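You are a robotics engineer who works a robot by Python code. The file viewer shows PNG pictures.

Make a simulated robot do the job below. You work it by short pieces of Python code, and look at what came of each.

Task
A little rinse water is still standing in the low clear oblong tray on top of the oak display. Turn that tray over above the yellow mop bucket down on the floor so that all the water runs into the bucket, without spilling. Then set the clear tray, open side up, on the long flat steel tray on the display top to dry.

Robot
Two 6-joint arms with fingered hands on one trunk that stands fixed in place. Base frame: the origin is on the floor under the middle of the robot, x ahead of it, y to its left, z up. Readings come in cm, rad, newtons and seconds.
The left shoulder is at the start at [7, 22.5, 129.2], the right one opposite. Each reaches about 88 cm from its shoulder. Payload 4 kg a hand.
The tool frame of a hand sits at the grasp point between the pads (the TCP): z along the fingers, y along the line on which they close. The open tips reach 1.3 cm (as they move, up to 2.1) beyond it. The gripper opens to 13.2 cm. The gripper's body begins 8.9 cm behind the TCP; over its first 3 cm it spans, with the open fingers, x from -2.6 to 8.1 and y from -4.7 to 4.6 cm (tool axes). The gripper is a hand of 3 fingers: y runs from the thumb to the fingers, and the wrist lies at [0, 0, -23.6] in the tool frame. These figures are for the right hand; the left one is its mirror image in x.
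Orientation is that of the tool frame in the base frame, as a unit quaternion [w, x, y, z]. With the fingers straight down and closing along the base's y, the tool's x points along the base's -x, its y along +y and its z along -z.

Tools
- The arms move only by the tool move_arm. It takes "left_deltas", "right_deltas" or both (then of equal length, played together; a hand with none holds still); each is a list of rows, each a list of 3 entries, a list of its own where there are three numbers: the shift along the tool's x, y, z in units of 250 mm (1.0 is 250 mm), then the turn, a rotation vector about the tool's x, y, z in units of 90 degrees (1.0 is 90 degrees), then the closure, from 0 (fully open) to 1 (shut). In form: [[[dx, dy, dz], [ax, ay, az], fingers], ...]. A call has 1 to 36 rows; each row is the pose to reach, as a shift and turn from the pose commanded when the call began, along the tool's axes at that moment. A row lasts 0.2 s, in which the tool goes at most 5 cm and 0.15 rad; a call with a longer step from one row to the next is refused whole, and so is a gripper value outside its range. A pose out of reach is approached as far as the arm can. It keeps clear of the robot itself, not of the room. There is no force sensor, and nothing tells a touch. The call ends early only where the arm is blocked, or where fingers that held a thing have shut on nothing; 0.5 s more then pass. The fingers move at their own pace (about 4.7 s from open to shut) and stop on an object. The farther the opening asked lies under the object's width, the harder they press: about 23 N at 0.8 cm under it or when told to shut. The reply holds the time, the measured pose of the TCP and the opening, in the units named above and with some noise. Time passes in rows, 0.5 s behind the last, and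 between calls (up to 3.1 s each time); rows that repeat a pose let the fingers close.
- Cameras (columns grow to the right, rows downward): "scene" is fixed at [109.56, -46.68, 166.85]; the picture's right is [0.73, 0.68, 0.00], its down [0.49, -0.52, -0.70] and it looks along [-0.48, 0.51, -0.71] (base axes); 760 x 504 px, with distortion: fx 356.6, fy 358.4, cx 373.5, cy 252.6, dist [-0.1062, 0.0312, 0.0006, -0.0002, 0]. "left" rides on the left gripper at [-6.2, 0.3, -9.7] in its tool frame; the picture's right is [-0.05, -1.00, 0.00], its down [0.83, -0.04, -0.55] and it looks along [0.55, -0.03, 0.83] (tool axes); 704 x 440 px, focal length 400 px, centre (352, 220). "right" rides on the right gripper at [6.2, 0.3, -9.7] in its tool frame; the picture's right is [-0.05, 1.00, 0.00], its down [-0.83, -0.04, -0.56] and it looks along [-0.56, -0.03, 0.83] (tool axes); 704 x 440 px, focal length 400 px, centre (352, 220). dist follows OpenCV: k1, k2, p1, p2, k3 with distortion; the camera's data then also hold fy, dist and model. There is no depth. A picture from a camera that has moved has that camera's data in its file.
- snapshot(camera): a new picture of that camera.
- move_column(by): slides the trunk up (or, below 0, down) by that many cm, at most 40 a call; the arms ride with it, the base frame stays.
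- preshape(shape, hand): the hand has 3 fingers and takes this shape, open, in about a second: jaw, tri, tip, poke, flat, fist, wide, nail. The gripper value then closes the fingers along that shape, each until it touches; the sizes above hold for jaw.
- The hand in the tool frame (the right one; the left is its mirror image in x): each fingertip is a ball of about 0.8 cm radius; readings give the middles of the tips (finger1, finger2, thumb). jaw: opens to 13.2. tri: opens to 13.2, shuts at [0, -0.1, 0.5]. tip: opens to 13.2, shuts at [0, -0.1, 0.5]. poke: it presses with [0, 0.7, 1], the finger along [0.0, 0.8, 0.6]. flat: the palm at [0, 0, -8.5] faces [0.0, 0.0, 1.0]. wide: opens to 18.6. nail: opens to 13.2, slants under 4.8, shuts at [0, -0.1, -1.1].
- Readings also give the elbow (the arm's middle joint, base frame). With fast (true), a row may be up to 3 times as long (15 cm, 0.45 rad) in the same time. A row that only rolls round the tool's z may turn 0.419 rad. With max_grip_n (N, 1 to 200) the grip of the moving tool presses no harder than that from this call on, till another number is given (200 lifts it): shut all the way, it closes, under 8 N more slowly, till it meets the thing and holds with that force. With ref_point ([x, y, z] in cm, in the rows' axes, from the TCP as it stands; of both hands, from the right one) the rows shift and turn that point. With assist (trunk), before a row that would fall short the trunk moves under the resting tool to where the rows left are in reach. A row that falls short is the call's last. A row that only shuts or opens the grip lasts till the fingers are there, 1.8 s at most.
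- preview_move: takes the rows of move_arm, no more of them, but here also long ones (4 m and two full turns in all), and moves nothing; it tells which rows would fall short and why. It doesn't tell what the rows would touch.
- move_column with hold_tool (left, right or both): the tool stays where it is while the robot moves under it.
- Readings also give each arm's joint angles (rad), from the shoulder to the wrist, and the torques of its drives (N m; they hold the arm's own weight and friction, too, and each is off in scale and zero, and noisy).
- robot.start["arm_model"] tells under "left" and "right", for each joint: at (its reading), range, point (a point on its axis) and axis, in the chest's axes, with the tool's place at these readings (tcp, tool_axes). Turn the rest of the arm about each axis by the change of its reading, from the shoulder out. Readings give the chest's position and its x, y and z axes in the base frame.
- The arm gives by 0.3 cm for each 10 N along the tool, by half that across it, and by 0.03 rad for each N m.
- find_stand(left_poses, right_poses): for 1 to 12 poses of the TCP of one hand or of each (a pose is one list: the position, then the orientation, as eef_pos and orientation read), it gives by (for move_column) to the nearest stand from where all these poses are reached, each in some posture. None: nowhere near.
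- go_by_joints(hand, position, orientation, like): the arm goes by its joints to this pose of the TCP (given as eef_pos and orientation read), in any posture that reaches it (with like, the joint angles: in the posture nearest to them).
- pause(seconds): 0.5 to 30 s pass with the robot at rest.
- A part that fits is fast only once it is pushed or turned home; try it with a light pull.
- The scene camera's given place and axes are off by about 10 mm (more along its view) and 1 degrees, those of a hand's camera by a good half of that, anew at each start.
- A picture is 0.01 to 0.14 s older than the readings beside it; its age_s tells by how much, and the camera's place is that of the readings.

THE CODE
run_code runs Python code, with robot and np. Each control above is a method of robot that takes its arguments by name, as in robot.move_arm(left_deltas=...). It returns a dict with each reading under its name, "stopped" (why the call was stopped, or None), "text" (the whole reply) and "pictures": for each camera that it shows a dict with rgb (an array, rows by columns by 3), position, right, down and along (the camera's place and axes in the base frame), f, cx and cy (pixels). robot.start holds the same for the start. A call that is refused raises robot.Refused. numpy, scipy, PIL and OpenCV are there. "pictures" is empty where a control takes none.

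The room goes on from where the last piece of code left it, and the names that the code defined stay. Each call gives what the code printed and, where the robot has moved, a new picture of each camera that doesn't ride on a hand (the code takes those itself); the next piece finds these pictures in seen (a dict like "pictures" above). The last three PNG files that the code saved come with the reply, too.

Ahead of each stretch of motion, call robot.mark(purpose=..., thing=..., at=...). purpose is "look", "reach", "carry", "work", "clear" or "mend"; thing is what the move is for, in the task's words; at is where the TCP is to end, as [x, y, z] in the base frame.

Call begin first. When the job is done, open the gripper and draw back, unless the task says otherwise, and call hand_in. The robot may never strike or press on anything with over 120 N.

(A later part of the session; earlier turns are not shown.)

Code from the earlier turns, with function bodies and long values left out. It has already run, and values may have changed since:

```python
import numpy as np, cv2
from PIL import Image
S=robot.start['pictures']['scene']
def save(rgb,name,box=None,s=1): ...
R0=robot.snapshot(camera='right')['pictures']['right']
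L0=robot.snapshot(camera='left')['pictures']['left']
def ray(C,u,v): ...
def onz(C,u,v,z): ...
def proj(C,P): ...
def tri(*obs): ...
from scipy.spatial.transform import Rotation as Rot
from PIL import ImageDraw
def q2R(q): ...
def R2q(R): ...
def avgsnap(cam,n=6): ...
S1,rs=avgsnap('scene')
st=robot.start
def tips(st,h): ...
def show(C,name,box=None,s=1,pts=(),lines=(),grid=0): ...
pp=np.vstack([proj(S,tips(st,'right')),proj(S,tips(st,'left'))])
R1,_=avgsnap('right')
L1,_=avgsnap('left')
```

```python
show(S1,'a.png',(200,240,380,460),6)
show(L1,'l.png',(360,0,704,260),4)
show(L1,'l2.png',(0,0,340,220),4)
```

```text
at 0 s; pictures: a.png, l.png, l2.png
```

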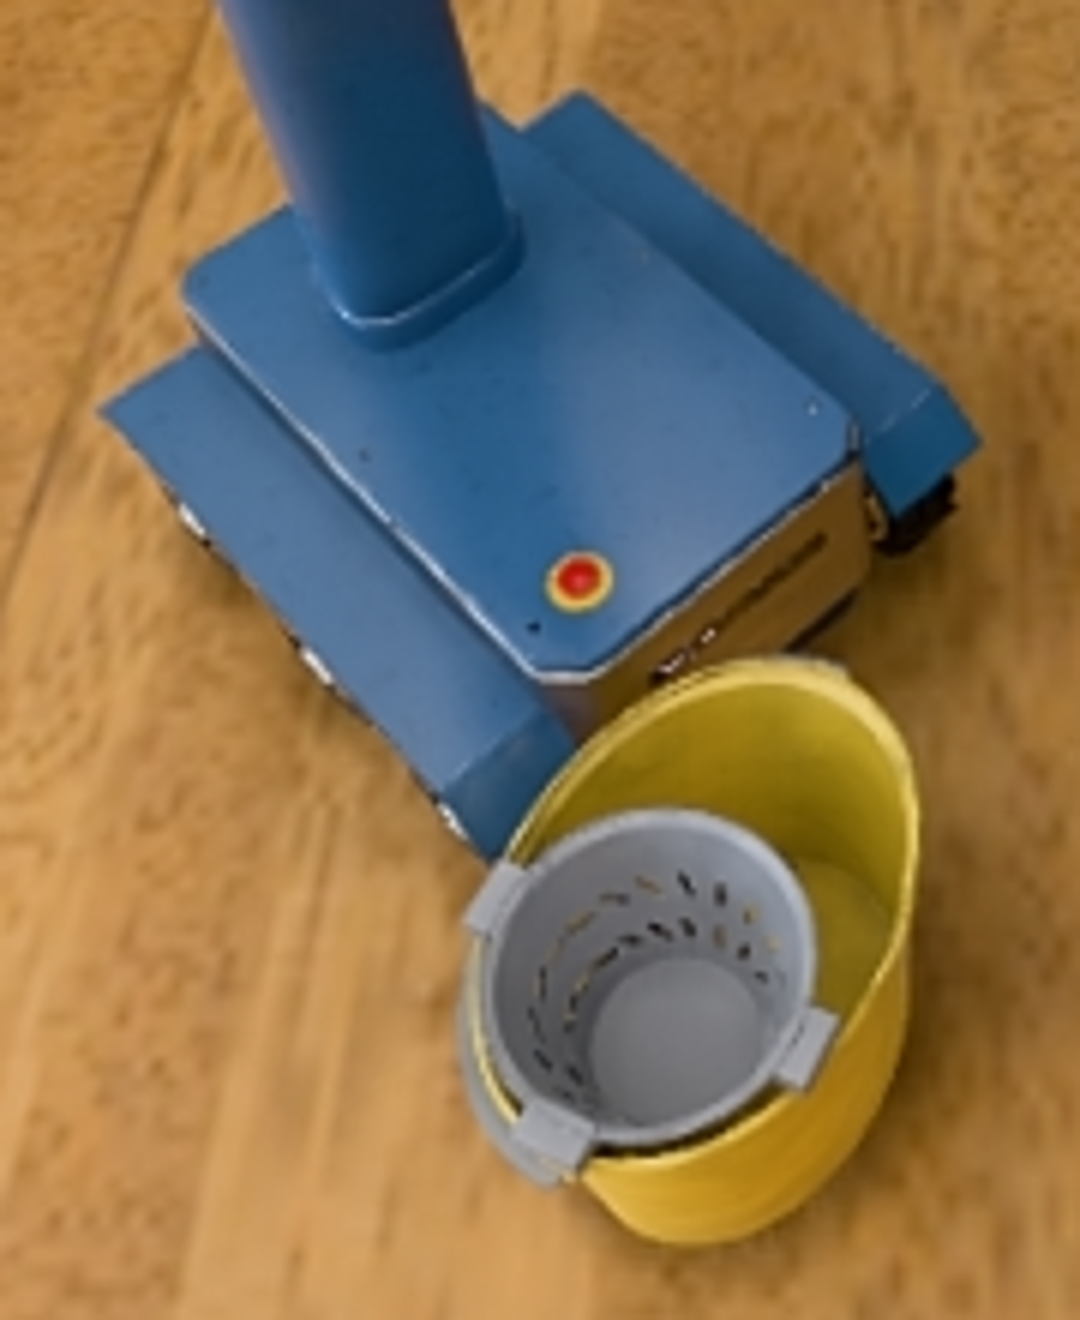

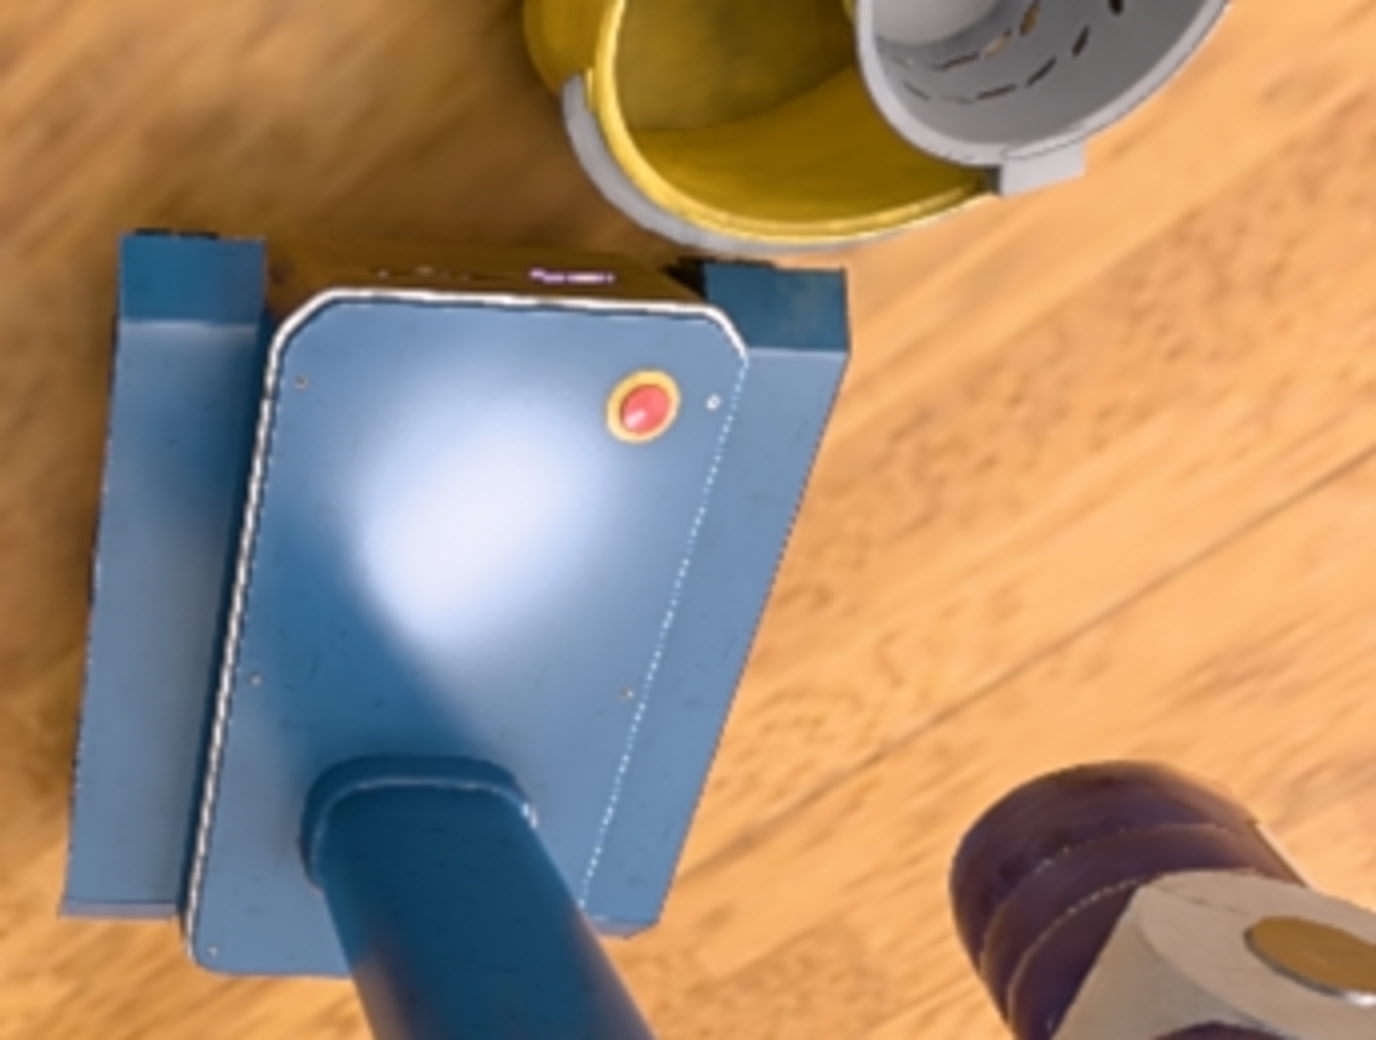

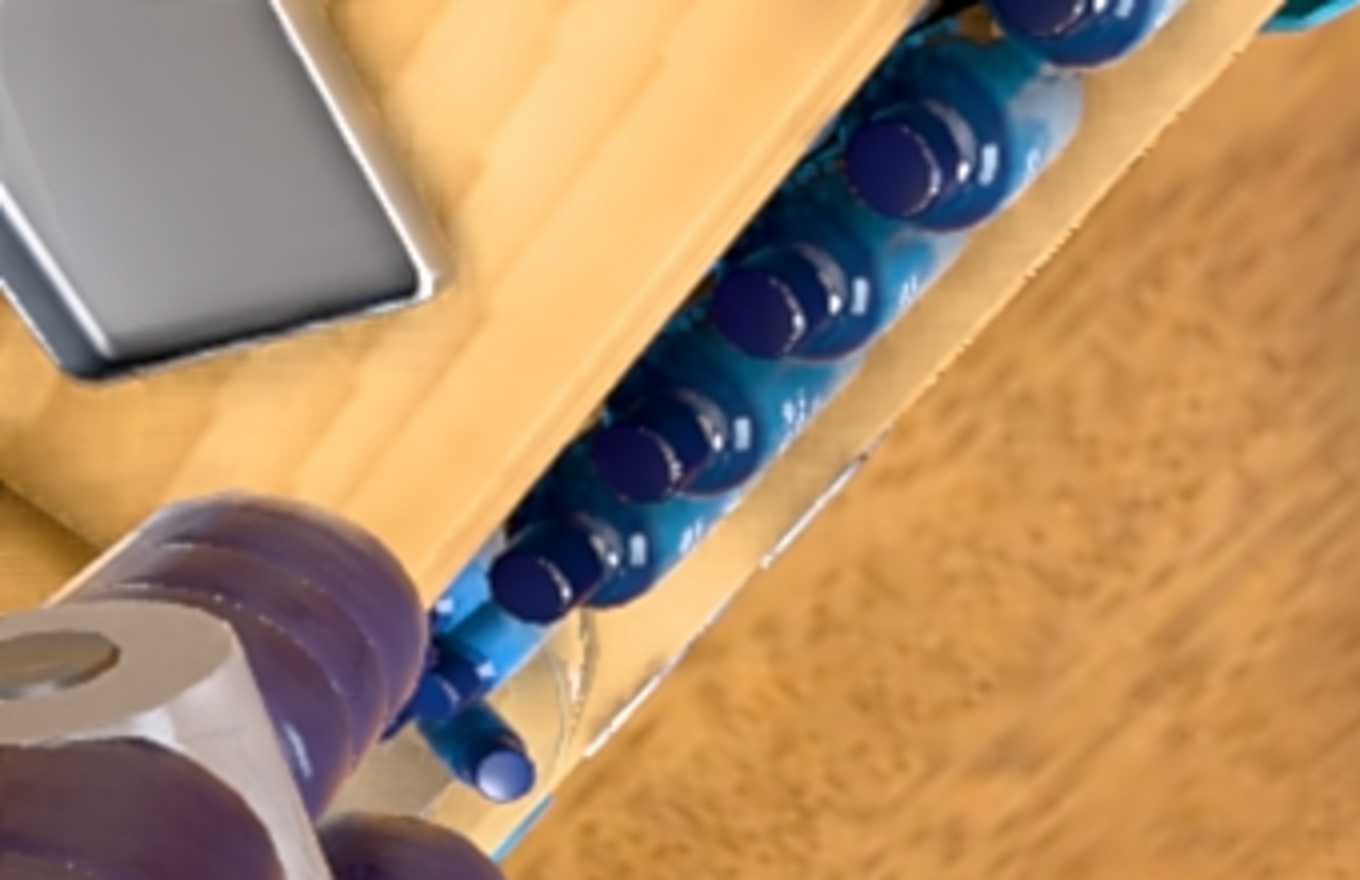

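```python
from scipy.optimize import least_squares
def Z(o,s): return lambda x,y:(o[0]+x/s,o[1]+y/s)
sa=Z((390,250),6);ra=Z((360,0),4);sb=Z((540,280),5);sc=Z((200,240),6);la=Z((360,0),4);lb=Z((0,0),4);h2=Z((0,0),2);sf=Z((300,60),8);st_=Z((450,195),10);ss=Z((430,120),10)
views={'S':(S1,'scene'),'R':(R1,'right'),'L':(L1,'left')}
pts={
'dcorner':[('S',sa(563,315)),('R',ra(336,946))],
'shelf0':[('S',sa(181,1036)),('R',ra(103,236))],
'shelf1':[('S',sa(268,793)),('R',ra(170,402))],
'shelf2':[('S',sa(322,571)),('R',ra(219,555))],
'wcorner':[('S',sa(578,497)),('R',ra(238,1000))],
'wbot':[('S',sa(391,931)),('R',ra(149,532))],
'tA0':[('S',st_(353,800)),('R',ra(584,896))],
'tA1':[('S',st_(402,636)),('R',ra(643,1003))],
'tB1':[('S',st_(664,598)),('R',ra(803,1100))],
'tB0':[('S',st_(604,770)),('R',ra(728,985))],
'60a':[('S',sb(85,530)),('R',h2(806,684))],
'60b':[('S',sb(257,1013)),('R',h2(672,775))],
'box1':[('S',sb(45,438)),('R',h2(856,641))],
'box2':[('S',sb(100,682)),('R',h2(756,690))],
'box3':[('S',sb(186,866)),('R',h2(712,734))],
'sc1':[('S',sc(534,627)),('L',la(713,402))],
'sc2':[('S',sc(812,407)),('L',la(301,383))],
'sc3':[('S',sc(365,456)),('L',la(627,693))],
'sc4':[('S',sc(645,256)),('L',la(255,680))],
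'estop':[('S',sc(580,582)),('L',la(643,406))],
'f1':[('S',sc(983,441)),('L',la(121,237))],
'f2':[('S',sc(940,385)),('L',la(119,318))],
'f3':[('S',sc(440,789)),('L',la(849,351))],
'tab1':[('S',sc(497,862)),('L',la(1002,195))],
'tab2':[('S',sc(464,921)),('L',la(1084,173))],
'st1':[('S',ss(160,279)),('L',lb(436,298))],
'st2':[('S',ss(236,178)),('L',lb(76,386))],
}
tr=tips(st,'right');tl=tips(st,'left')
known=[('S',tr[0],sf(630,573),.7),('S',tr[1],sf(699,603),.7),('S',tr[2],sf(203,820),.7),('S',tl[0],sf(1155,276),.7),('S',tl[1],sf(1105,260),.7),('S',tl[2],sf(868,385),1.),
('R',tr[0],h2(1215,269),5),('R',tr[1],h2(1169,418),5),('R',tr[2],h2(156,398),5),
('L',tl[0],h2(145,306),5),('L',tl[1],h2(199,458),5),('L',tl[2],h2(1259,433),5)]
camidx={'scene':0,'right':1,'left':2}
def corr(C,p):
    C=dict(C);A=np.stack([C['right'],C['down'],C['along']],1)
    u,_,vt=np.linalg.svd(A);A=u@vt
    C['position']=C['position']+A@p[:3]
    A=A@Rot.from_rotvec(p[3:6]).as_matrix()
    C['right'],C['down'],C['along']=A.T
    return C
def extra(P):
    r=[]
    for a,b in [('sc1','sc2'),('sc3','sc4'),('f3','f2')]:
        r+=[(P[a][0]-P[b][0])/.2,(P[a][1]+P[b][1])/.3,(P[a][2]-P[b][2])/.2]
    r+=[(P['sc1'][2]-P['sc3'][2])/.2,(P['tA0'][2]-P['dcorner'][2])/.2,(P['tB0'][2]-P['tA0'][2])/.1,(P['tB1'][2]-P['tA1'][2])/.1,(P['st1'][2]-P['st2'][2])/.1,(P['st1'][2]-P['tA0'][2]-1.2)/.5,
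        (P['box1'][2]-P['box3'][2])/.2,(P['box1'][2]-P['box2'][2])/.2,(P['box1'][2]-P['wcorner'][2])/.3]
    return r
def bundle(verbose=True):
    names=list(pts)
    x0=np.concatenate([np.zeros(18)]+[tri(*[(views[v][0],*uv) for v,uv in pts[n]])[0] for n in names])
    def res(x,show=False):
        cs={v:corr(C,x[6*camidx[c]:6*camidx[c]+6]) for v,(C,c) in views.items()}
        P={n:x[18+3*i:21+3*i] for i,n in enumerate(names)}
        r=[]
        for n in names:
            es=[]
            for v,uv in pts[n]:
                e=proj(cs[v],P[n])[0]-uv;r+=list(e/(.5 if v[0]=='S' else .8));es.append((v,e.round(1)))
            if show: print(n,P[n],es)
        for v,p,uv,s in known:
            e=proj(cs[v],p)[0]-uv;r+=list(e/s)
            if show: print(v,e)
        r+=list(x[:6]/[.8,.8,1.4,.015,.015,.015])+list(x[6:12]/[.45,.45,.8,.009,.009,.009])+list(x[12:18]/[.45,.45,.8,.009,.009,.009])
        r+=extra(P)
        return (cs,P) if show is not False else np.array(r)
    o=least_squares(res,x0,loss='soft_l1',f_scale=2)
    print(o.cost,o.x[:18].reshape(3,6)*[1,1,1,57.3,57.3,57.3])
    cs,P=res(o.x,verbose if verbose else 0)
    return o.x[:18].reshape(3,6),cs,P
cal,cs,P=bundle()
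```

```text
45.62802270477196 [[-0.74 -0.75  1.2   0.07 -0.83 -0.14]
 [ 0.36  0.33  0.34 -0.07  0.23 -0.05]
 [-0.2  -0.08  1.15  0.03 -0.02  0.06]]
dcorner [91.24  6.9  98.86] [('S', array([-3.7,  0. ])), ('R', array([1. , 6.6]))]
shelf0 [84.83  5.06  8.82] [('S', array([-0.1,  0. ])), ('R', array([0.2, 0.1]))]
shelf1 [85.97  5.97 49.59] [('S', array([ 0.4, -0.1])), ('R', array([-0.6, -0.4]))]
shelf2 [85.66  5.7  74.37] [('S', array([ 0.2, -0.1])), ('R', array([-0.3, -0.2]))]
wcorner [95.94  4.18 94.02] [('S', array([ 0.2, -0.2])), ('R', array([-0.3, -0.1]))]
wbot [95.35  5.38 46.27] [('S', array([-0.4,  0.1])), ('R', array([0.6, 0.4]))]
tA0 [87.93 14.49 99.53] [('S', array([0.3, 0.5])), ('R', array([ 0.1, -0.8]))]
tA1 [ 87.78  14.25 105.66] [('S', array([-0.1,  0.1])), ('R', array([0.2, 0.1]))]
tB1 [ 91.83  19.78 105.66] [('S', array([-0.1,  0.1])), ('R', array([0.1, 0.1]))]
tB0 [91.99 19.91 99.53] [('S', array([ 0.1, -0.1])), ('R', array([-0.1, -0.1]))]
60a [114.26   1.62  96.26] [('S', array([ 0.1, -0.1])), ('R', array([-0.3, -0.2]))]
60b [126.92 -11.08  96.1 ] [('S', array([-0.1,  0. ])), ('R', array([0.1, 0.1]))]
box1 [111.26   6.03  94.1 ] [('S', array([ 0.6, -0.3])), ('R', array([-1., -1.]))]
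box2 [117.75  -2.61  94.01] [('S', array([-0.2,  0. ])), ('R', array([0.3, 0.6]))]
box3 [123.38  -7.03  94.18] [('S', array([0.1, 0. ])), ('R', array([-0. , -0.3]))]
sc1 [ 23.04 -14.18  24.93] [('S', array([0. , 0.1])), ('L', array([-0.2, -0.1]))]
sc2 [23.06 14.1  24.86] [('S', array([ 0.2, -0.3])), ('L', array([0.3, 0.1]))]
sc3 [  0.79 -14.33  24.97] [('S', array([0.1, 0. ])), ('L', array([0.1, 0. ]))]
sc4 [ 0.8  14.35 25.  ] [('S', array([-0.4,  0. ])), ('L', array([-0.4, -0.4]))]
estop [22.62 -9.4  25.22] [('S', array([0., 0.])), ('L', array([0., 0.]))]
f1 [29.81 26.32 13.88] [('S', array([-0.1, -0. ])), ('L', array([-0.1, -0.2]))]
f2 [25.13 26.15 18.03] [('S', array([ 0.1, -0.4])), ('L', array([0.6, 0.2]))]
f3 [ 25.06 -26.08  18.13] [('S', array([0.1, 0.5])), ('L', array([-0.2,  0.2]))]
tab1 [ 37.15 -27.57  27.01] [('S', array([0.2, 0.1])), ('L', array([0.1, 0.4]))]
tab2 [ 38.86 -31.79  27.33] [('S', array([-0.3, -0.1])), ('L', array([-0.2, -0.5]))]
st1 [ 45.    57.65 100.81] [('S', array([ 0.2, -0.2])), ('L', array([ 0.1, -0. ]))]
st2 [ 42.85  65.77 100.83] [('S', array([0.2, 0.3])), ('L', array([-0. ,  0.1]))]
S [-0.25  0.23]
S [-0.19  0.48]
S [ 0.24 -0.92]
S [0.05 0.05]
S [-0.57  0.11]
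S [ 0.74 -0.39]
R [ 0.73 -1.96]
R [-2.27  0.86]
R [1.18 0.96]
L [-3.9  -3.16]
L [3.36 0.15]
L [-1.04  1.77]
at 0 s; pictures: none, as the robot has not moved
```

```python
pts['dcorner']=[('S',sa(537,316)),('R',ra(338,962))]
cal,cs,P=bundle(False)
Sc=cs['S'];Rc=cs['R'];Lc=cs['L']
for n in ['dcorner','tA0','tA1','tB0','tB1','st1','st2','tab1','tab2']: print(n,P[n])
zt=P['tA0'][2];zr=P['tA1'][2]
print('rim',[onz(Sc,*st_(*p),zr) for p in [(402,636),(664,598),(399,175),(165,204)]])
print('bot',[onz(Sc,*st_(*p),zt) for p in [(353,800),(604,770),(361,335),(131,367)]])
print('steel',[onz(Sc,*ss(*p),P['st1'][2]) for p in [(160,279),(236,178),(720,420),(845,325)]])
print('cottonbox bottom',[onz(Sc,*ss(*p),zt) for p in [(297,705),(508,700),(252,540)]])
for h in [9,10,11,12]: print('cottonbox top',h,[onz(Sc,*ss(*p),zt+h) for p in [(355,403),(578,398),(510,263),(295,265)]])
a5=Z((420,100),5)
print('rack bottom',[onz(Sc,*a5(*p),zt) for p in [(402,638),(318,445)]])
for h in [22,24,26]: print('rack top',h,[onz(Sc,*a5(*p),zt+h) for p in [(507,272),(396,102)]])
print('wood box',[onz(Sc,*ss(*p),zt) for p in [(72,152),(358,152)]])
print('basket bottom',[onz(Sc,*p,zt) for p in [(519,250),(523,267),(540,284),(570,297),(600,296),(615,280)]])
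print('display far corner',onz(Sc,*sb(818,66),zt))
print('display edge',[onz(Sc,*ss(*p),zt) for p in [(60,250),(250,800)]])
b7=Z((260,330),7)
print('bucket rim',np.array([onz(Sc,*b7(*p),26) for p in [(180,360),(260,245),(370,170),(480,148),(570,175),(630,250),(648,340),(635,450),(590,530),(480,660),(390,715),(290,732),(170,665),(135,560)]]))
print('wringer rim',np.array([onz(Sc,*b7(*p),27) for p in [(150,520),(220,365),(360,315),(490,375),(530,490),(450,655),(310,705)]]))
show(S1,'a.png',(380,0,760,320),4)
```

```text
22.0473881908543 [[-0.72 -0.76  1.21  0.06 -0.84 -0.14]
 [ 0.34  0.32  0.34 -0.08  0.23 -0.07]
 [-0.2  -0.08  1.15  0.03 -0.01  0.06]]
dcorner [91.01  6.81 98.83]
tA0 [87.92 14.48 99.53]
tA1 [ 87.77  14.24 105.66]
tB0 [91.98 19.9  99.53]
tB1 [ 91.82  19.78 105.66]
st1 [ 45.    57.65 100.81]
st2 [ 42.85  65.76 100.83]
tab1 [ 37.15 -27.56  27.02]
tab2 [ 38.85 -31.79  27.35]
rim [array([ 87.78,  14.32, 105.66]), array([ 91.82,  19.84, 105.66]), array([ 78.74,  29.45, 105.66]), array([ 74.76,  23.94, 105.66])]
bot [array([87.78, 14.6 , 99.53]), array([91.98, 19.88, 99.53]), array([78.72, 29.97, 99.53]), array([74.68, 24.26, 99.53])]
steel [array([ 45.06,  57.46, 100.81]), array([ 42.62,  65.98, 100.81]), array([ 65.02,  63.34, 100.81]), array([ 65.08,  72.68, 100.81])]
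cottonbox bottom [array([62.91, 40.09, 99.53]), array([67.7 , 45.11, 99.53]), array([56.43, 47.05, 99.53])]
cottonbox top 9 [array([ 61.32,  43.22, 108.53]), array([ 66.19,  48.45, 108.53]), array([ 60.15,  54.37, 108.53]), array([ 55.12,  49.19, 108.53])]
cottonbox top 10 [array([ 62.12,  41.68, 109.53]), array([ 66.92,  46.82, 109.53]), array([ 60.98,  52.64, 109.53]), array([ 56.03,  47.54, 109.53])]
cottonbox top 11 [array([ 62.93,  40.13, 110.53]), array([ 67.64,  45.19, 110.53]), array([ 61.8 ,  50.9 , 110.53]), array([ 56.94,  45.9 , 110.53])]
cottonbox top 12 [array([ 63.74,  38.59, 111.53]), array([ 68.36,  43.55, 111.53]), array([ 62.63,  49.17, 111.53]), array([ 57.86,  44.26, 111.53])]
rack bottom [array([81.54, 33.19, 99.53]), array([68.07, 46.23, 99.53])]
rack top 22 [array([ 80.34,  35.63, 121.53]), array([ 66.69,  48.93, 121.53])]
rack top 24 [array([ 81.57,  31.99, 123.53]), array([ 68.53,  44.71, 123.53])]
rack top 26 [array([ 82.81,  28.36, 125.53]), array([ 70.37,  40.48, 125.53])]
wood box [array([35.42, 65.38, 99.53]), array([43.6 , 73.46, 99.53])]
basket bottom [array([89.83, 28.62, 99.53]), array([93.56, 23.69, 99.53]), array([99.42, 21.45, 99.53]), array([106.75,  22.74,  99.53]), array([112.28,  28.21,  99.53]), array([113.44,  36.18,  99.53])]
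display far corner [132.43  47.86  99.53]
display edge [array([39.79, 58.64, 99.53]), array([64.66, 34.85, 99.53])]
bucket rim [[ 36.59 -26.02  26.  ]
 [ 34.15 -18.03  26.  ]
 [ 35.08 -10.03  26.  ]
 [ 38.89  -4.22  26.  ]
 [ 44.34  -1.57  26.  ]
 [ 50.68  -2.48  26.  ]
 [ 55.64  -5.75  26.  ]
 [ 59.93 -10.95  26.  ]
 [ 61.47 -15.95  26.  ]
 [ 62.4  -25.09  26.  ]
 [ 61.1  -30.45  26.  ]
 [ 57.92 -34.83  26.  ]
 [ 50.44 -37.25  26.  ]
 [ 44.35 -35.11  26.  ]]
wringer rim [[ 43.57 -33.21  27.  ]
 [ 39.05 -24.68  27.  ]
 [ 42.55 -16.87  27.  ]
 [ 50.92 -13.96  27.  ]
 [ 57.68 -16.96  27.  ]
 [ 61.35 -26.21  27.  ]
 [ 57.95 -33.26  27.  ]]
at 0 s; pictures: a.png
```

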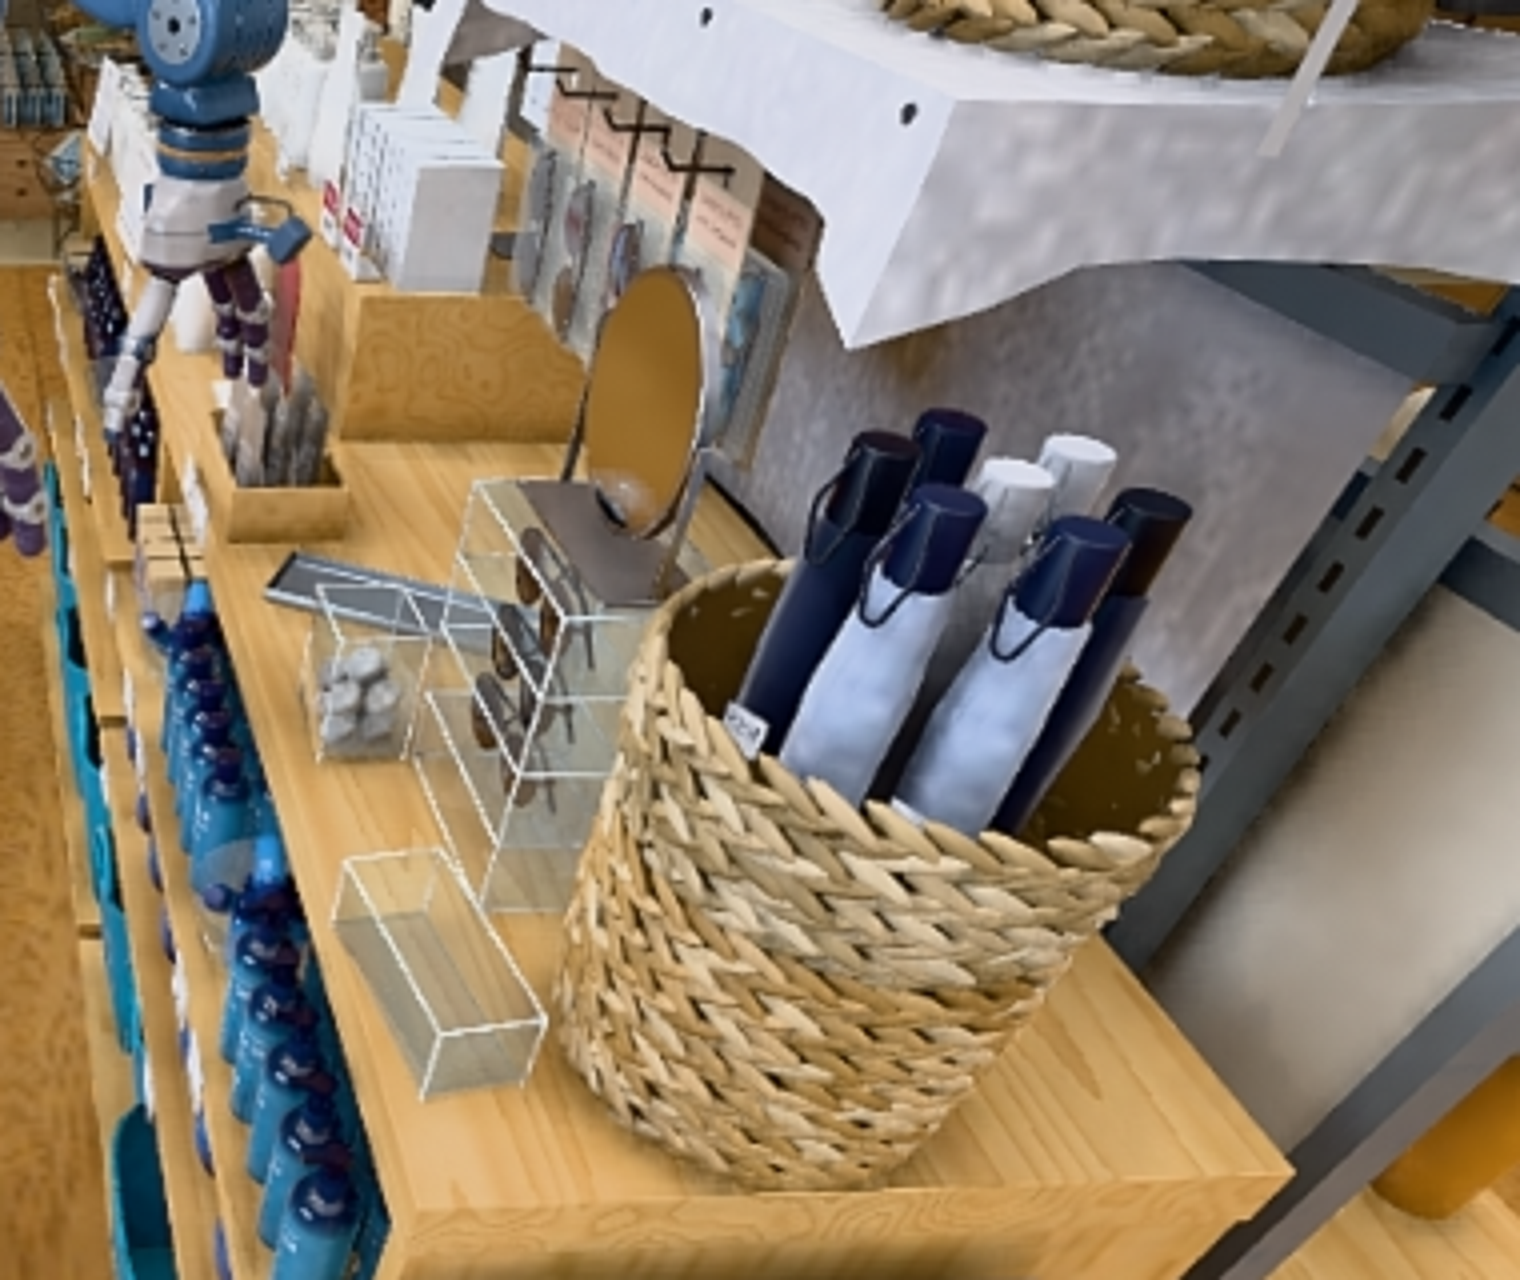

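```python
def circ(P):
    P=np.array(P)[:,:2];A=np.c_[2*P,np.ones(len(P))];s=np.linalg.lstsq(A,(P**2).sum(1),rcond=None)[0];return s[:2],np.sqrt(s[2]+s[:2]@s[:2])
z4=Z((380,0),4)
print('basket bottom',circ([onz(Sc,*z4(*p),zt+1) for p in [(556,1010),(575,1075),(640,1140),(720,1178),(800,1190),(880,1178)]]))
for z in [122,125,128,131]: print(z,circ([onz(Sc,*z4(*p),z) for p in [(632,670),(680,585),(780,560),(1200,780),(1140,675),(1150,855),(1060,872),(900,840),(750,780)]]))
AM=robot.start['arm_model']['left']
J=[0,1,3,4,5,6]
rng=np.array(AM['range'])[J]
def fk(q,chest,axes,full=False):
    T=np.eye(4);pts_=[]
    for k,j in enumerate(J):
        a=np.array(AM['axis'][j]);a=a/np.linalg.norm(a);p=np.array(AM['point'][j])
        pts_.append(T[:3,:3]@p+T[:3,3])
        Rj=Rot.from_rotvec(a*(q[k]-AM['at'][j])).as_matrix();M=np.eye(4);M[:3,:3]=Rj;M[:3,3]=p-Rj@p;T=T@M
    A=np.array(axes).T
    p=chest+A@(T[:3,:3]@np.array(AM['tcp'])+T[:3,3]);R=A@T[:3,:3]@np.array(AM['tool_axes']).T
    if full: return p,R,[chest+A@x for x in pts_]
    return p,R
ch0=np.array(st['chest position']);ax0=np.array(st['chest axes'])
q0=np.array(st['left_joint angles'])[J]
print(fk(q0,ch0,ax0,True),st['left_eef_pos'])
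print(q2R(st['left_orientation']))
```

```text
basket bottom (array([101.  ,  31.92]), np.float64(11.766080470317043))
122 (array([99.63, 42.11]), np.float64(16.10798027691957))
125 (array([100.2 ,  36.16]), np.float64(15.022620204540436))
128 (array([100.77,  30.21]), np.float64(13.93726013216055))
131 (array([101.34,  24.26]), np.float64(12.85190005978057))
(array([ 45.85,  37.56, 126.76]), array([[-1.  ,  0.01,  0.02],
       [ 0.01,  1.  ,  0.  ],
       [-0.02,  0.  , -1.  ]]), [array([  7.05,  15.45, 129.24]), array([  7.05,  22.45, 129.25]), array([ 14.04,  38.4 , 156.56]), array([ 24.61,  39.11, 156.27]), array([ 45.32,  37.49, 150.38]), array([ 45.44,  37.51, 144.89])]) [48.27, 37.6, 125.78]
[[-1.    0.01  0.  ]
 [ 0.01  1.    0.  ]
 [-0.    0.   -1.  ]]
at 0 s; pictures: none, as the robot has not moved
```

```python
print('fender rear',onz(Sc,*sc(100,412),18.1),onz(Sc,*sc(580,90),18.1))
axE=(ax0.T@ax0.T).T
chE=ch0+np.array(st['left_eef_pos'])-fk(q0,ch0,axE)[0];print(chE)
def ik(p,R,q,dz=0):
    def r(x):
        pp,RR=fk(x,chE+[0,0,dz],axE)
        return np.r_[pp-p,30*Rot.from_matrix(RR@R.T).as_rotvec(),.01*(x-q)]
    o=least_squares(r,q);return o.x,np.linalg.norm(o.fun[:6])
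def Rz(a): return Rot.from_euler('z',a,degrees=True).as_matrix()
def Ry(a): return Rot.from_euler('y',a,degrees=True).as_matrix()
def Rx(a): return Rot.from_euler('x',a,degrees=True).as_matrix()
TL,TW,TH=16.2,6.85,6.1
# tray frame: origin bottom centre, x along length (away from the hand), z up
def grip(th):
    c,s=np.cos(np.radians(th)),np.sin(np.radians(th))
    return np.array([[-s,0,-c],[0,1,0],[c,0,-s]]).T
RG=grip(42);pG=np.array([-1.2,0,TH-2.2])
def tool(pt,Rt): return pt+Rt@pG,Rt@RG
def rep(name,p,R,q,dz=0):
    q,e=ik(p,R,q,dz);_,_,js=fk(q,chE+[0,0,dz],axE,True)
    print(name,'tcp',p.round(1),'q',q,'err %.2f'%e,'marg %.2f'%np.minimum(q-rng[:,0],rng[:,1]-q).min(),'elb',js[2].round(0),'wr',js[4].round(0));return q
qg=rep('grasp',*tool(np.array([83.3,21.9,99.5]),Rz(-36.4)),q0)
rep('pre',*tool(np.array([82,23,109.5]),Rz(-36.4)),qg)
qp=rep('place',*tool(np.array([55.5,65.2,99.7]),Rz(16.5)),qg)
rep('preplace',*tool(np.array([50,60,113]),Rz(16.5)),qg)
for psi in [-50,-70,-90]:
  for sg in [1,-1]:
    print('psi',psi,'sg',sg);q=qg
    lip=np.array([TL/2,-sg*TW/2,TH])
    for al,ph,z in [(0,0,45),(25,30,37),(35,60,33),(35,90,32),(30,120,33),(15,150,42),(0,180,50)]:
        Rt=Rz(psi)@Ry(al)@Rx(sg*ph);pt=np.array([45.5,-8.5,z])-Rt@lip
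        q=rep(str((al,ph)),*tool(pt,Rt),q,-40)
```

```text
fender rear [-25.12 -26.58  18.1 ] [-25.32  26.27  18.1 ]
[  5.    -0.01 129.05]
grasp tcp [ 82.3  22.6 103.4] q [ 1.87  0.19  0.88 -2.08  0.62  3.08] err 0.00 marg -0.08 elb [ 41.  29. 135.] wr [ 68.  33. 119.]
pre tcp [ 81.   23.7 113.4] q [ 2.12  0.23  1.04 -2.26  0.65  3.23] err 0.00 marg -0.22 elb [ 38.  30. 142.] wr [ 67.  34. 129.]
place tcp [ 54.3  64.9 103.6] q [ 2.87  1.57  1.48 -1.84 -0.52  1.96] err 4.52 marg 0.10 elb [ 12.  55. 128.] wr [ 42.  61. 119.]
preplace tcp [ 48.8  59.7 116.9] q [ 3.41  1.57  1.7  -1.87 -1.25  2.03] err 9.92 marg -0.44 elb [ 12.  55. 130.] wr [ 43.  54. 138.]
psi -50 sg 1
(0, 0) tcp [42.1  0.8 42.8] q [ 1.69 -0.43  2.06 -0.38  1.22  1.43] err 0.00 marg -0.02 elb [39.  9. 89.] wr [31. 14. 59.]
(25, 30) tcp [43.1  0.6 40.8] q [ 1.89 -1.02  1.98  0.27  0.66  1.18] err 0.00 marg -0.62 elb [27. -5. 91.] wr [31.  3. 61.]
(35, 60) tcp [44.1 -1.2 39.9] q [ 1.72 -1.08  1.79  0.95  0.77  0.17] err 0.00 marg -0.68 elb [25. -6. 88.] wr [27. -2. 56.]
(35, 90) tcp [43.6 -2.8 40.1] q [ 1.36 -0.86  1.66  0.81  1.42 -0.38] err 0.00 marg -0.46 elb [29. -2. 81.] wr [22. -2. 50.]
(30, 120) tcp [41.8 -3.8 41.2] q [ 1.05 -0.57  1.49  0.28  1.94 -0.89] err 0.00 marg -0.17 elb [31.  5. 72.] wr [19.  2. 43.]
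(15, 150) tcp [38.9 -3.5 47.9] q [ 0.94 -0.38  1.39 -0.35  2.3  -1.41] err 0.00 marg -0.29 elb [32. 10. 69.] wr [20.  7. 39.]
(0, 180) tcp [36.9 -3.6 52.2] q [ 0.92 -0.27  1.19 -0.93  2.37 -2.  ] err 0.00 marg -0.36 elb [32. 14. 67.] wr [26. 10. 36.]
psi -50 sg -1
(0, 0) tcp [36.9 -3.6 42.8] q [ 1.68 -0.76  2.12 -0.13  1.32  1.57] err 0.00 marg -0.36 elb [33.  0. 88.] wr [26. 10. 59.]
(25, 30) tcp [36.9 -4.6 40.8] q [ 1.82 -0.63  1.92 -0.88  0.78  2.49] err 0.00 marg -0.23 elb [36.  4. 92.] wr [36.  8. 61.]
(35, 60) tcp [38.5 -5.8 39.9] q [ 1.66 -0.37  1.64 -1.45  0.82  3.25] err 0.00 marg -0.25 elb [40. 11. 88.] wr [43. 11. 56.]
(35, 90) tcp [40.2 -5.6 40.1] q [ 1.46 -0.18  1.46 -1.52  1.11  3.56] err 0.00 marg -0.56 elb [41. 17. 82.] wr [43. 16. 50.]
(30, 120) tcp [41.5 -4.  41.2] q [ 1.23 -0.07  1.28 -1.42  1.47  3.8 ] err 0.00 marg -0.79 elb [39. 20. 75.] wr [40. 19. 43.]
(15, 150) tcp [41.8 -1.1 47.9] q [ 1.09 -0.06  1.22 -1.25  1.97  4.  ] err 0.00 marg -1.00 elb [36. 21. 71.] wr [35. 20. 39.]
(0, 180) tcp [42.1  0.8 52.2] q [ 0.97 -0.17  1.12 -0.91  2.35  4.45] err 0.00 marg -1.45 elb [34. 17. 68.] wr [31. 14. 36.]
psi -70 sg 1
(0, 0) tcp [45.5  1.4 42.8] q [ 1.73 -0.18  1.87 -0.95  0.94  1.42] err 0.00 marg 0.22 elb [41. 17. 90.] wr [40. 18. 59.]
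(25, 30) tcp [46.4  0.9 40.8] q [ 1.83 -0.67  1.94 -0.1   0.75  0.82] err 0.00 marg -0.27 elb [35.  2. 92.] wr [36.  8. 61.]
(35, 60) tcp [46.7 -1.1 39.9] q [ 1.68 -0.81  1.86  0.4   0.97  0.09] err 0.00 marg -0.41 elb [32. -1. 88.] wr [30.  3. 56.]
(35, 90) tcp [45.6 -2.4 40.1] q [ 1.39 -0.62  1.76  0.25  1.51 -0.47] err 0.00 marg -0.21 elb [35.  4. 81.] wr [26.  6. 50.]
(30, 120) tcp [43.6 -2.8 41.2] q [ 1.13 -0.34  1.56 -0.29  1.86 -0.98] err 0.00 marg 0.06 elb [35. 12. 73.] wr [24. 11. 43.]
(15, 150) tcp [41.  -1.6 47.9] q [ 1.04 -0.18  1.38 -0.84  2.14 -1.38] err 0.00 marg -0.13 elb [35. 17. 70.] wr [27. 15. 39.]
(0, 180) tcp [39.1 -0.9 52.2] q [ 0.98 -0.14  1.07 -1.22  2.27 -1.75] err 0.00 marg -0.27 elb [34. 18. 68.] wr [33. 16. 36.]
psi -70 sg -1
(0, 0) tcp [39.1 -0.9 42.8] q [ 1.7  -0.33  2.02 -0.74  1.1   1.3 ] err 0.00 marg 0.07 elb [40. 12. 89.] wr [33. 16. 59.]
(25, 30) tcp [38.8 -1.9 40.8] q [ 1.8  -0.43  1.76 -1.48  0.66  2.57] err 0.00 marg -0.03 elb [39.  9. 92.] wr [43. 10. 61.]
(35, 60) tcp [39.9 -3.6 39.9] q [ 1.62 -0.3   1.4  -2.03  0.88  3.5 ] err 0.00 marg -0.50 elb [40. 13. 87.] wr [49. 10. 56.]
(35, 90) tcp [41.5 -3.9 40.1] q [ 1.4  -0.15  1.11 -2.02  1.21  3.87] err 0.00 marg -0.86 elb [40. 18. 80.] wr [51. 15. 50.]
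(30, 120) tcp [43.3 -2.9 41.2] q [ 1.15 -0.05  0.83 -1.82  1.54  4.16] err 0.00 marg -1.15 elb [37. 21. 73.] wr [50. 20. 43.]
(15, 150) tcp [44.5 -0.3 47.9] q [ 1.04 -0.01  0.82 -1.5   1.93  4.38] err 0.00 marg -1.38 elb [36. 22. 70.] wr [45. 22. 39.]
(0, 180) tcp [45.5  1.4 52.2] q [ 0.96 -0.08  0.85 -1.11  2.22  4.79] err 0.00 marg -1.79 elb [34. 20. 68.] wr [40. 18. 36.]
psi -90 sg 1
(0, 0) tcp [48.9  0.8 42.8] q [ 1.7  -0.12  1.55 -1.58  0.84  1.75] err 0.00 marg 0.29 elb [42. 19. 90.] wr [49. 18. 59.]
(25, 30) tcp [49.6  0.  40.8] q [ 1.81 -0.45  1.79 -0.56  0.65  0.7 ] err 0.00 marg -0.05 elb [38.  8. 92.] wr [42. 10. 61.]
(35, 60) tcp [49.1 -2.  39.9] q [ 1.67 -0.56  1.82 -0.09  0.98 -0.08] err 0.00 marg -0.16 elb [37.  5. 88.] wr [35.  8. 56.]
(35, 90) tcp [47.7 -2.8 40.1] q [ 1.43 -0.37  1.73 -0.31  1.4  -0.6 ] err 0.00 marg 0.03 elb [39. 11. 81.] wr [32. 12. 50.]
(30, 120) tcp [45.7 -2.5 41.2] q [ 1.21 -0.15  1.47 -0.8   1.64 -0.96] err 0.00 marg 0.25 elb [38. 18. 74.] wr [32. 17. 43.]
(15, 150) tcp [43.6 -0.5 47.9] q [ 1.1  -0.05  1.19 -1.2   1.97 -1.15] err 0.00 marg 0.04 elb [36. 21. 71.] wr [36. 20. 39.]
(0, 180) tcp [42.1  0.8 52.2] q [ 0.93 -0.07  0.72 -1.36  2.24 -1.33] err 0.00 marg -0.23 elb [33. 20. 67.] wr [42. 18. 36.]
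psi -90 sg -1
(0, 0) tcp [42.1  0.8 42.8] q [ 1.73 -0.15  1.79 -1.36  0.87  1.47] err 0.00 marg 0.25 elb [42. 18. 90.] wr [42. 18. 59.]
(25, 30) tcp [41.4  0.  40.8] q [ 1.75 -0.34  1.52 -2.11  0.71  2.82] err 0.00 marg 0.06 elb [40. 12. 91.] wr [49. 10. 61.]
(35, 60) tcp [41.9 -2.  39.9] q [ 1.52 -0.29  1.06 -2.47  1.1   3.66] err 0.00 marg -0.66 elb [40. 13. 84.] wr [56.  8. 56.]
(35, 90) tcp [43.3 -2.8 40.1] q [ 1.13 -0.18  0.41 -2.41  1.58  4.16] err 0.00 marg -1.16 elb [37. 17. 72.] wr [59. 12. 50.]
(30, 120) tcp [45.3 -2.5 41.2] q [ 0.94 -0.08  0.19 -2.08  1.78  4.52] err 2.75 marg -1.51 elb [33. 20. 67.] wr [57. 17. 46.]
(15, 150) tcp [47.4 -0.5 47.9] q [ 0.85 -0.03  0.19 -1.61  2.01  4.88] err 2.75 marg -1.87 elb [31. 22. 65.] wr [53. 21. 42.]
(0, 180) tcp [48.9  0.8 52.2] q [ 0.75 -0.06  0.19 -1.14  2.1   5.37] err 1.29 marg -2.37 elb [29. 21. 63.] wr [48. 19. 38.]
at 0 s; pictures: none, as the robot has not moved
```

```python
S2,_=avgsnap('scene',16);S2=corr(S2,cal[0])
s1=P['st1'];s2=P['st2'];hs=np.array([np.cos(np.radians(16.5)),np.sin(np.radians(16.5)),0])
pp=proj(S2,[s+hs*l for s in (s1,s2) for l in (20,25,30,35)])
show(S2,'a.png',(470,125,550,185),16,pts=pp)
show(S2,'b.png',(470,125,550,185),16)
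qa=np.array([1.87,.19,.88,1.06,-.62,-.06]);qb=np.array([2.4,1.1,1.2,-1.3,-.8,1.8])
for th in [45,50,55,60,65]:
  for gx in [0,-2,-4]:
    RG=grip(th);pG=np.array([gx,0,TH-2.4]);print('---',th,gx)
    rep('grasp',*tool(np.array([83.3,21.9,99.5]),Rz(-36.4)),qa)
    for l in [12,15]:
        c=(s1+s2)/2+hs*l;c[2]=99.7
        rep('place%d'%l,*tool(c,Rz(16.5)),qb)
        rep('   +12',*tool(c+[0,0,12],Rz(16.5)),qb)
```

```text
tcp [ 83.3  21.9 103.2] q [ 1.79  0.14  0.65  0.71 -0.72  0.34] err 0.00 marg 0.54 elb [ 41.  27. 132.] wr [ 71.  31. 121.]
place12 tcp [ 55.4  65.1 103.4] q [ 2.94  1.57  1.46 -1.72 -0.7   1.84] err 1.81 marg 0.03 elb [ 12.  55. 128.] wr [ 43.  61. 122.]
   +12 tcp [ 55.4  65.1 115.4] q [ 3.32  1.57  1.46 -1.71 -1.08  1.77] err 2.12 marg -0.35 elb [ 12.  55. 129.] wr [ 43.  61. 134.]
place15 tcp [ 58.3  66.  103.4] q [ 2.69  1.35  1.41 -1.45 -0.45  1.82] err 0.00 marg 0.28 elb [ 15.  54. 134.] wr [ 44.  62. 122.]
   +12 tcp [ 58.3  66.  115.4] q [ 3.46  1.72  1.43 -1.86 -1.16  1.72] err 0.00 marg -0.50 elb [ 14.  54. 125.] wr [ 44.  62. 134.]
--- 50 -2
grasp tcp [ 81.7  23.1 103.2] q [ 1.87  0.17  0.81  0.76 -0.67  0.24] err 0.00 marg 0.57 elb [ 41.  28. 135.] wr [ 69.  32. 121.]
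place12 tcp [ 53.5  64.5 103.4] q [ 2.94  1.57  1.47 -1.73 -0.73  1.85] err 3.55 marg 0.02 elb [ 12.  55. 128.] wr [ 43.  61. 122.]
   +12 tcp [ 53.5  64.5 115.4] q [ 3.34  1.57  1.47 -1.71 -1.13  1.77] err 3.73 marg -0.37 elb [ 12.  55. 130.] wr [ 43.  61. 135.]
place15 tcp [ 56.4  65.4 103.4] q [ 2.94  1.57  1.46 -1.72 -0.68  1.84] err 0.94 marg 0.03 elb [ 12.  55. 128.] wr [ 43.  61. 122.]
   +12 tcp [ 56.4  65.4 115.4] q [ 3.31  1.57  1.46 -1.71 -1.05  1.77] err 1.31 marg -0.34 elb [ 12.  55. 129.] wr [ 43.  61. 134.]
--- 50 -4
grasp tcp [ 80.1  24.3 103.2] q [ 1.93  0.2   0.94  0.8  -0.63  0.15] err 0.00 marg 0.60 elb [ 40.  29. 137.] wr [ 68.  33. 121.]
place12 tcp [ 51.6  64.  103.4] q [ 2.95  1.57  1.48 -1.73 -0.76  1.86] err 5.27 marg 0.02 elb [ 12.  55. 128.] wr [ 43.  61. 122.]
   +12 tcp [ 51.6  64.  115.4] q [ 3.36  1.57  1.47 -1.72 -1.19  1.78] err 5.32 marg -0.39 elb [ 12.  55. 130.] wr [ 43.  61. 136.]
place15 tcp [ 54.5  64.8 103.4] q [ 2.94  1.57  1.47 -1.72 -0.71  1.85] err 2.68 marg 0.02 elb [ 12.  55. 128.] wr [ 43.  61. 122.]
   +12 tcp [ 54.5  64.8 115.4] q [ 3.33  1.57  1.46 -1.71 -1.11  1.77] err 2.93 marg -0.36 elb [ 12.  55. 129.] wr [ 43.  61. 135.]
--- 55 0
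grasp tcp [ 83.3  21.9 103.2] q [ 1.72  0.12  0.47  0.54 -0.84  0.53] err 0.00 marg 0.44 elb [ 42.  26. 130.] wr [ 72.  30. 123.]
place12 tcp [ 55.4  65.1 103.4] q [ 2.98  1.57  1.45 -1.68 -0.8   1.81] err 0.59 marg -0.01 elb [ 12.  55. 128.] wr [ 43.  61. 123.]
   +12 tcp [ 55.4  65.1 115.4] q [ 3.34  1.57  1.45 -1.7  -1.16  1.75] err 0.62 marg -0.37 elb [ 12.  55. 130.] wr [ 43.  61. 135.]
place15 tcp [ 58.3  66.  103.4] q [ 2.57  1.22  1.35 -1.16 -0.47  1.67] err 0.00 marg 0.39 elb [ 18.  53. 137.] wr [ 45.  62. 123.]
   +12 tcp [ 58.3  66.  115.4] q [ 2.91  1.22  1.35 -1.24 -0.79  1.68] err 0.00 marg 0.05 elb [ 15.  53. 139.] wr [ 45.  62. 135.]
--- 55 -2
grasp tcp [ 81.7  23.1 103.2] q [ 1.83  0.15  0.7   0.58 -0.75  0.42] err 0.00 marg 0.55 elb [ 41.  27. 134.] wr [ 71.  31. 123.]
place12 tcp [ 53.5  64.5 103.4] q [ 2.98  1.57  1.46 -1.69 -0.83  1.81] err 2.29 marg -0.01 elb [ 12.  55. 128.] wr [ 43.  61. 123.]
   +12 tcp [ 53.5  64.5 115.4] q [ 3.36  1.57  1.46 -1.7  -1.21  1.76] err 2.20 marg -0.39 elb [ 12.  55. 130.] wr [ 43.  61. 136.]
place15 tcp [ 56.4  65.4 103.4] q [ 2.83  1.44  1.44 -1.54 -0.66  1.81] err 0.00 marg 0.14 elb [ 14.  54. 132.] wr [ 43.  62. 123.]
   +12 tcp [ 56.4  65.4 115.4] q [ 3.46  1.68  1.44 -1.82 -1.25  1.73] err 0.00 marg -0.49 elb [ 13.  55. 126.] wr [ 43.  62. 135.]
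--- 55 -4
grasp tcp [ 80.1  24.3 103.2] q [ 1.91  0.18  0.85  0.61 -0.69  0.34] err 0.00 marg 0.58 elb [ 41.  28. 136.] wr [ 69.  32. 123.]
place12 tcp [ 51.6  64.  103.4] q [ 2.99  1.57  1.47 -1.69 -0.87  1.82] err 3.99 marg -0.02 elb [ 12.  55. 128.] wr [ 43.  61. 123.]
   +12 tcp [ 51.6  64.  115.4] q [ 3.38  1.57  1.47 -1.7  -1.26  1.76] err 3.77 marg -0.41 elb [ 12.  55. 130.] wr [ 43.  61. 136.]
place15 tcp [ 54.5  64.8 103.4] q [ 2.98  1.57  1.46 -1.68 -0.82  1.81] err 1.44 marg -0.01 elb [ 12.  55. 128.] wr [ 43.  61. 123.]
   +12 tcp [ 54.5  64.8 115.4] q [ 3.35  1.57  1.46 -1.7  -1.18  1.75] err 1.41 marg -0.38 elb [ 12.  55. 130.] wr [ 43.  61. 135.]
--- 60 0
grasp tcp [ 83.3  21.9 103.2] q [ 1.6   0.1   0.19  0.4  -1.02  0.69] err 0.43 marg 0.15 elb [ 42.  26. 126.] wr [ 73.  29. 124.]
place12 tcp [ 55.4  65.1 103.4] q [ 2.76  1.35  1.41 -1.39 -0.69  1.75] err 0.00 marg 0.21 elb [ 15.  54. 134.] wr [ 44.  62. 124.]
   +12 tcp [ 55.4  65.1 115.4] q [ 3.06  1.32  1.4  -1.38 -1.    1.72] err 0.00 marg -0.10 elb [ 13.  54. 137.] wr [ 44.  62. 136.]
place15 tcp [ 58.3  66.  103.4] q [ 2.48  1.12  1.27 -0.91 -0.53  1.52] err 0.00 marg 0.49 elb [ 21.  51. 138.] wr [ 47.  63. 124.]
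   +12 tcp [ 58.3  66.  115.4] q [ 2.78  1.1   1.26 -1.02 -0.82  1.57] err 0.00 marg 0.19 elb [ 18.  51. 141.] wr [ 47.  63. 136.]
--- 60 -2
grasp tcp [ 81.7  23.1 103.2] q [ 1.77  0.12  0.53  0.44 -0.87  0.58] err 0.00 marg 0.49 elb [ 42.  26. 132.] wr [ 72.  30. 124.]
place12 tcp [ 53.5  64.5 103.4] q [ 3.01  1.57  1.45 -1.66 -0.93  1.78] err 0.95 marg -0.05 elb [ 12.  55. 129.] wr [ 43.  61. 124.]
   +12 tcp [ 53.5  64.5 115.4] q [ 3.37  1.57  1.46 -1.68 -1.28  1.75] err 0.65 marg -0.40 elb [ 12.  55. 130.] wr [ 43.  61. 136.]
place15 tcp [ 56.4  65.4 103.4] q [ 2.64  1.25  1.37 -1.22 -0.61  1.69] err 0.00 marg 0.32 elb [ 17.  53. 136.] wr [ 45.  62. 124.]
   +12 tcp [ 56.4  65.4 115.4] q [ 2.95  1.23  1.36 -1.25 -0.92  1.67] err 0.00 marg 0.02 elb [ 15.  53. 139.] wr [ 45.  62. 136.]
--- 60 -4
grasp tcp [ 80.1  24.3 103.2] q [ 1.87  0.15  0.73  0.46 -0.79  0.51] err 0.00 marg 0.55 elb [ 41.  27. 135.] wr [ 71.  31. 124.]
place12 tcp [ 51.6  64.  103.4] q [ 3.02  1.57  1.46 -1.66 -0.96  1.79] err 2.61 marg -0.05 elb [ 12.  55. 129.] wr [ 43.  61. 124.]
   +12 tcp [ 51.6  64.  115.4] q [ 3.39  1.57  1.46 -1.68 -1.33  1.75] err 2.20 marg -0.42 elb [ 12.  55. 130.] wr [ 43.  61. 137.]
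place15 tcp [ 54.5  64.8 103.4] q [ 3.01  1.57  1.45 -1.66 -0.91  1.78] err 0.11 marg -0.04 elb [ 12.  55. 129.] wr [ 43.  61. 124.]
   +12 tcp [ 54.5  64.8 115.4] q [ 3.47  1.67  1.45 -1.79 -1.35  1.73] err 0.00 marg -0.51 elb [ 13.  55. 127.] wr [ 43.  61. 136.]
--- 65 0
grasp tcp [ 83.3  21.9 103.2] q [ 1.61  0.08  0.19  0.32 -1.06  0.75] err 1.47 marg 0.15 elb [ 42.  25. 127.] wr [ 73.  28. 124.]
place12 tcp [ 55.4  65.1 103.4] q [ 2.61  1.2   1.33 -1.1  -0.68  1.63] err 0.00 marg 0.36 elb [ 18.  53. 137.] wr [ 46.  62. 125.]
   +12 tcp [ 55.4  65.1 115.4] q [ 2.89  1.16  1.31 -1.13 -0.97  1.62] err 0.00 marg 0.08 elb [ 16.  52. 141.] wr [ 46.  62. 137.]
place15 tcp [ 58.3  66.  103.4] q [ 2.39  1.03  1.17 -0.71 -0.62  1.41] err 0.00 marg 0.58 elb [ 23.  50. 139.] wr [ 49.  63. 125.]
   +12 tcp [ 58.3  66.  115.4] q [ 2.66  1.01  1.15 -0.83 -0.89  1.47] err 0.00 marg 0.31 elb [ 20.  50. 143.] wr [ 49.  63. 137.]
--- 65 -2
grasp tcp [ 81.7  23.1 103.2] q [ 1.61  0.1   0.19  0.32 -1.09  0.73] err 0.26 marg 0.15 elb [ 42.  26. 127.] wr [ 73.  29. 125.]
place12 tcp [ 53.5  64.5 103.4] q [ 2.84  1.39  1.42 -1.42 -0.84  1.75] err 0.00 marg 0.13 elb [ 14.  54. 133.] wr [ 44.  62. 125.]
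   +12 tcp [ 53.5  64.5 115.4] q [ 3.09  1.31  1.4  -1.37 -1.11  1.71] err 0.00 marg -0.12 elb [ 13.  54. 137.] wr [ 44.  62. 137.]
place15 tcp [ 56.4  65.4 103.4] q [ 2.53  1.13  1.28 -0.97 -0.65  1.56] err 0.00 marg 0.44 elb [ 20.  52. 138.] wr [ 47.  63. 125.]
   +12 tcp [ 56.4  65.4 115.4] q [ 2.81  1.1   1.26 -1.02 -0.93  1.57] err 0.00 marg 0.16 elb [ 17.  51. 142.] wr [ 47.  63. 137.]
--- 65 -4
grasp tcp [ 80.1  24.3 103.2] q [ 1.8   0.13  0.56  0.34 -0.92  0.64] err 0.00 marg 0.53 elb [ 41.  27. 133.] wr [ 72.  30. 125.]
place12 tcp [ 51.6  64.  103.4] q [ 3.04  1.57  1.45 -1.64 -1.04  1.77] err 1.17 marg -0.07 elb [ 12.  55. 129.] wr [ 43.  61. 125.]
   +12 tcp [ 51.6  64.  115.4] q [ 3.4   1.57  1.46 -1.67 -1.39  1.74] err 0.61 marg -0.43 elb [ 12.  55. 130.] wr [ 43.  61. 137.]
place15 tcp [ 54.5  64.8 103.4] q [ 2.7   1.28  1.38 -1.25 -0.74  1.69] err 0.00 marg 0.27 elb [ 16.  53. 136.] wr [ 45.  62. 125.]
   +12 tcp [ 54.5  64.8 115.4] q [ 2.98  1.23  1.36 -1.24 -1.03  1.67] err 0.00 marg -0.01 elb [ 14.  53. 139.] wr [ 45.  62. 137.]
at 0 s; pictures: a.png, b.png
```

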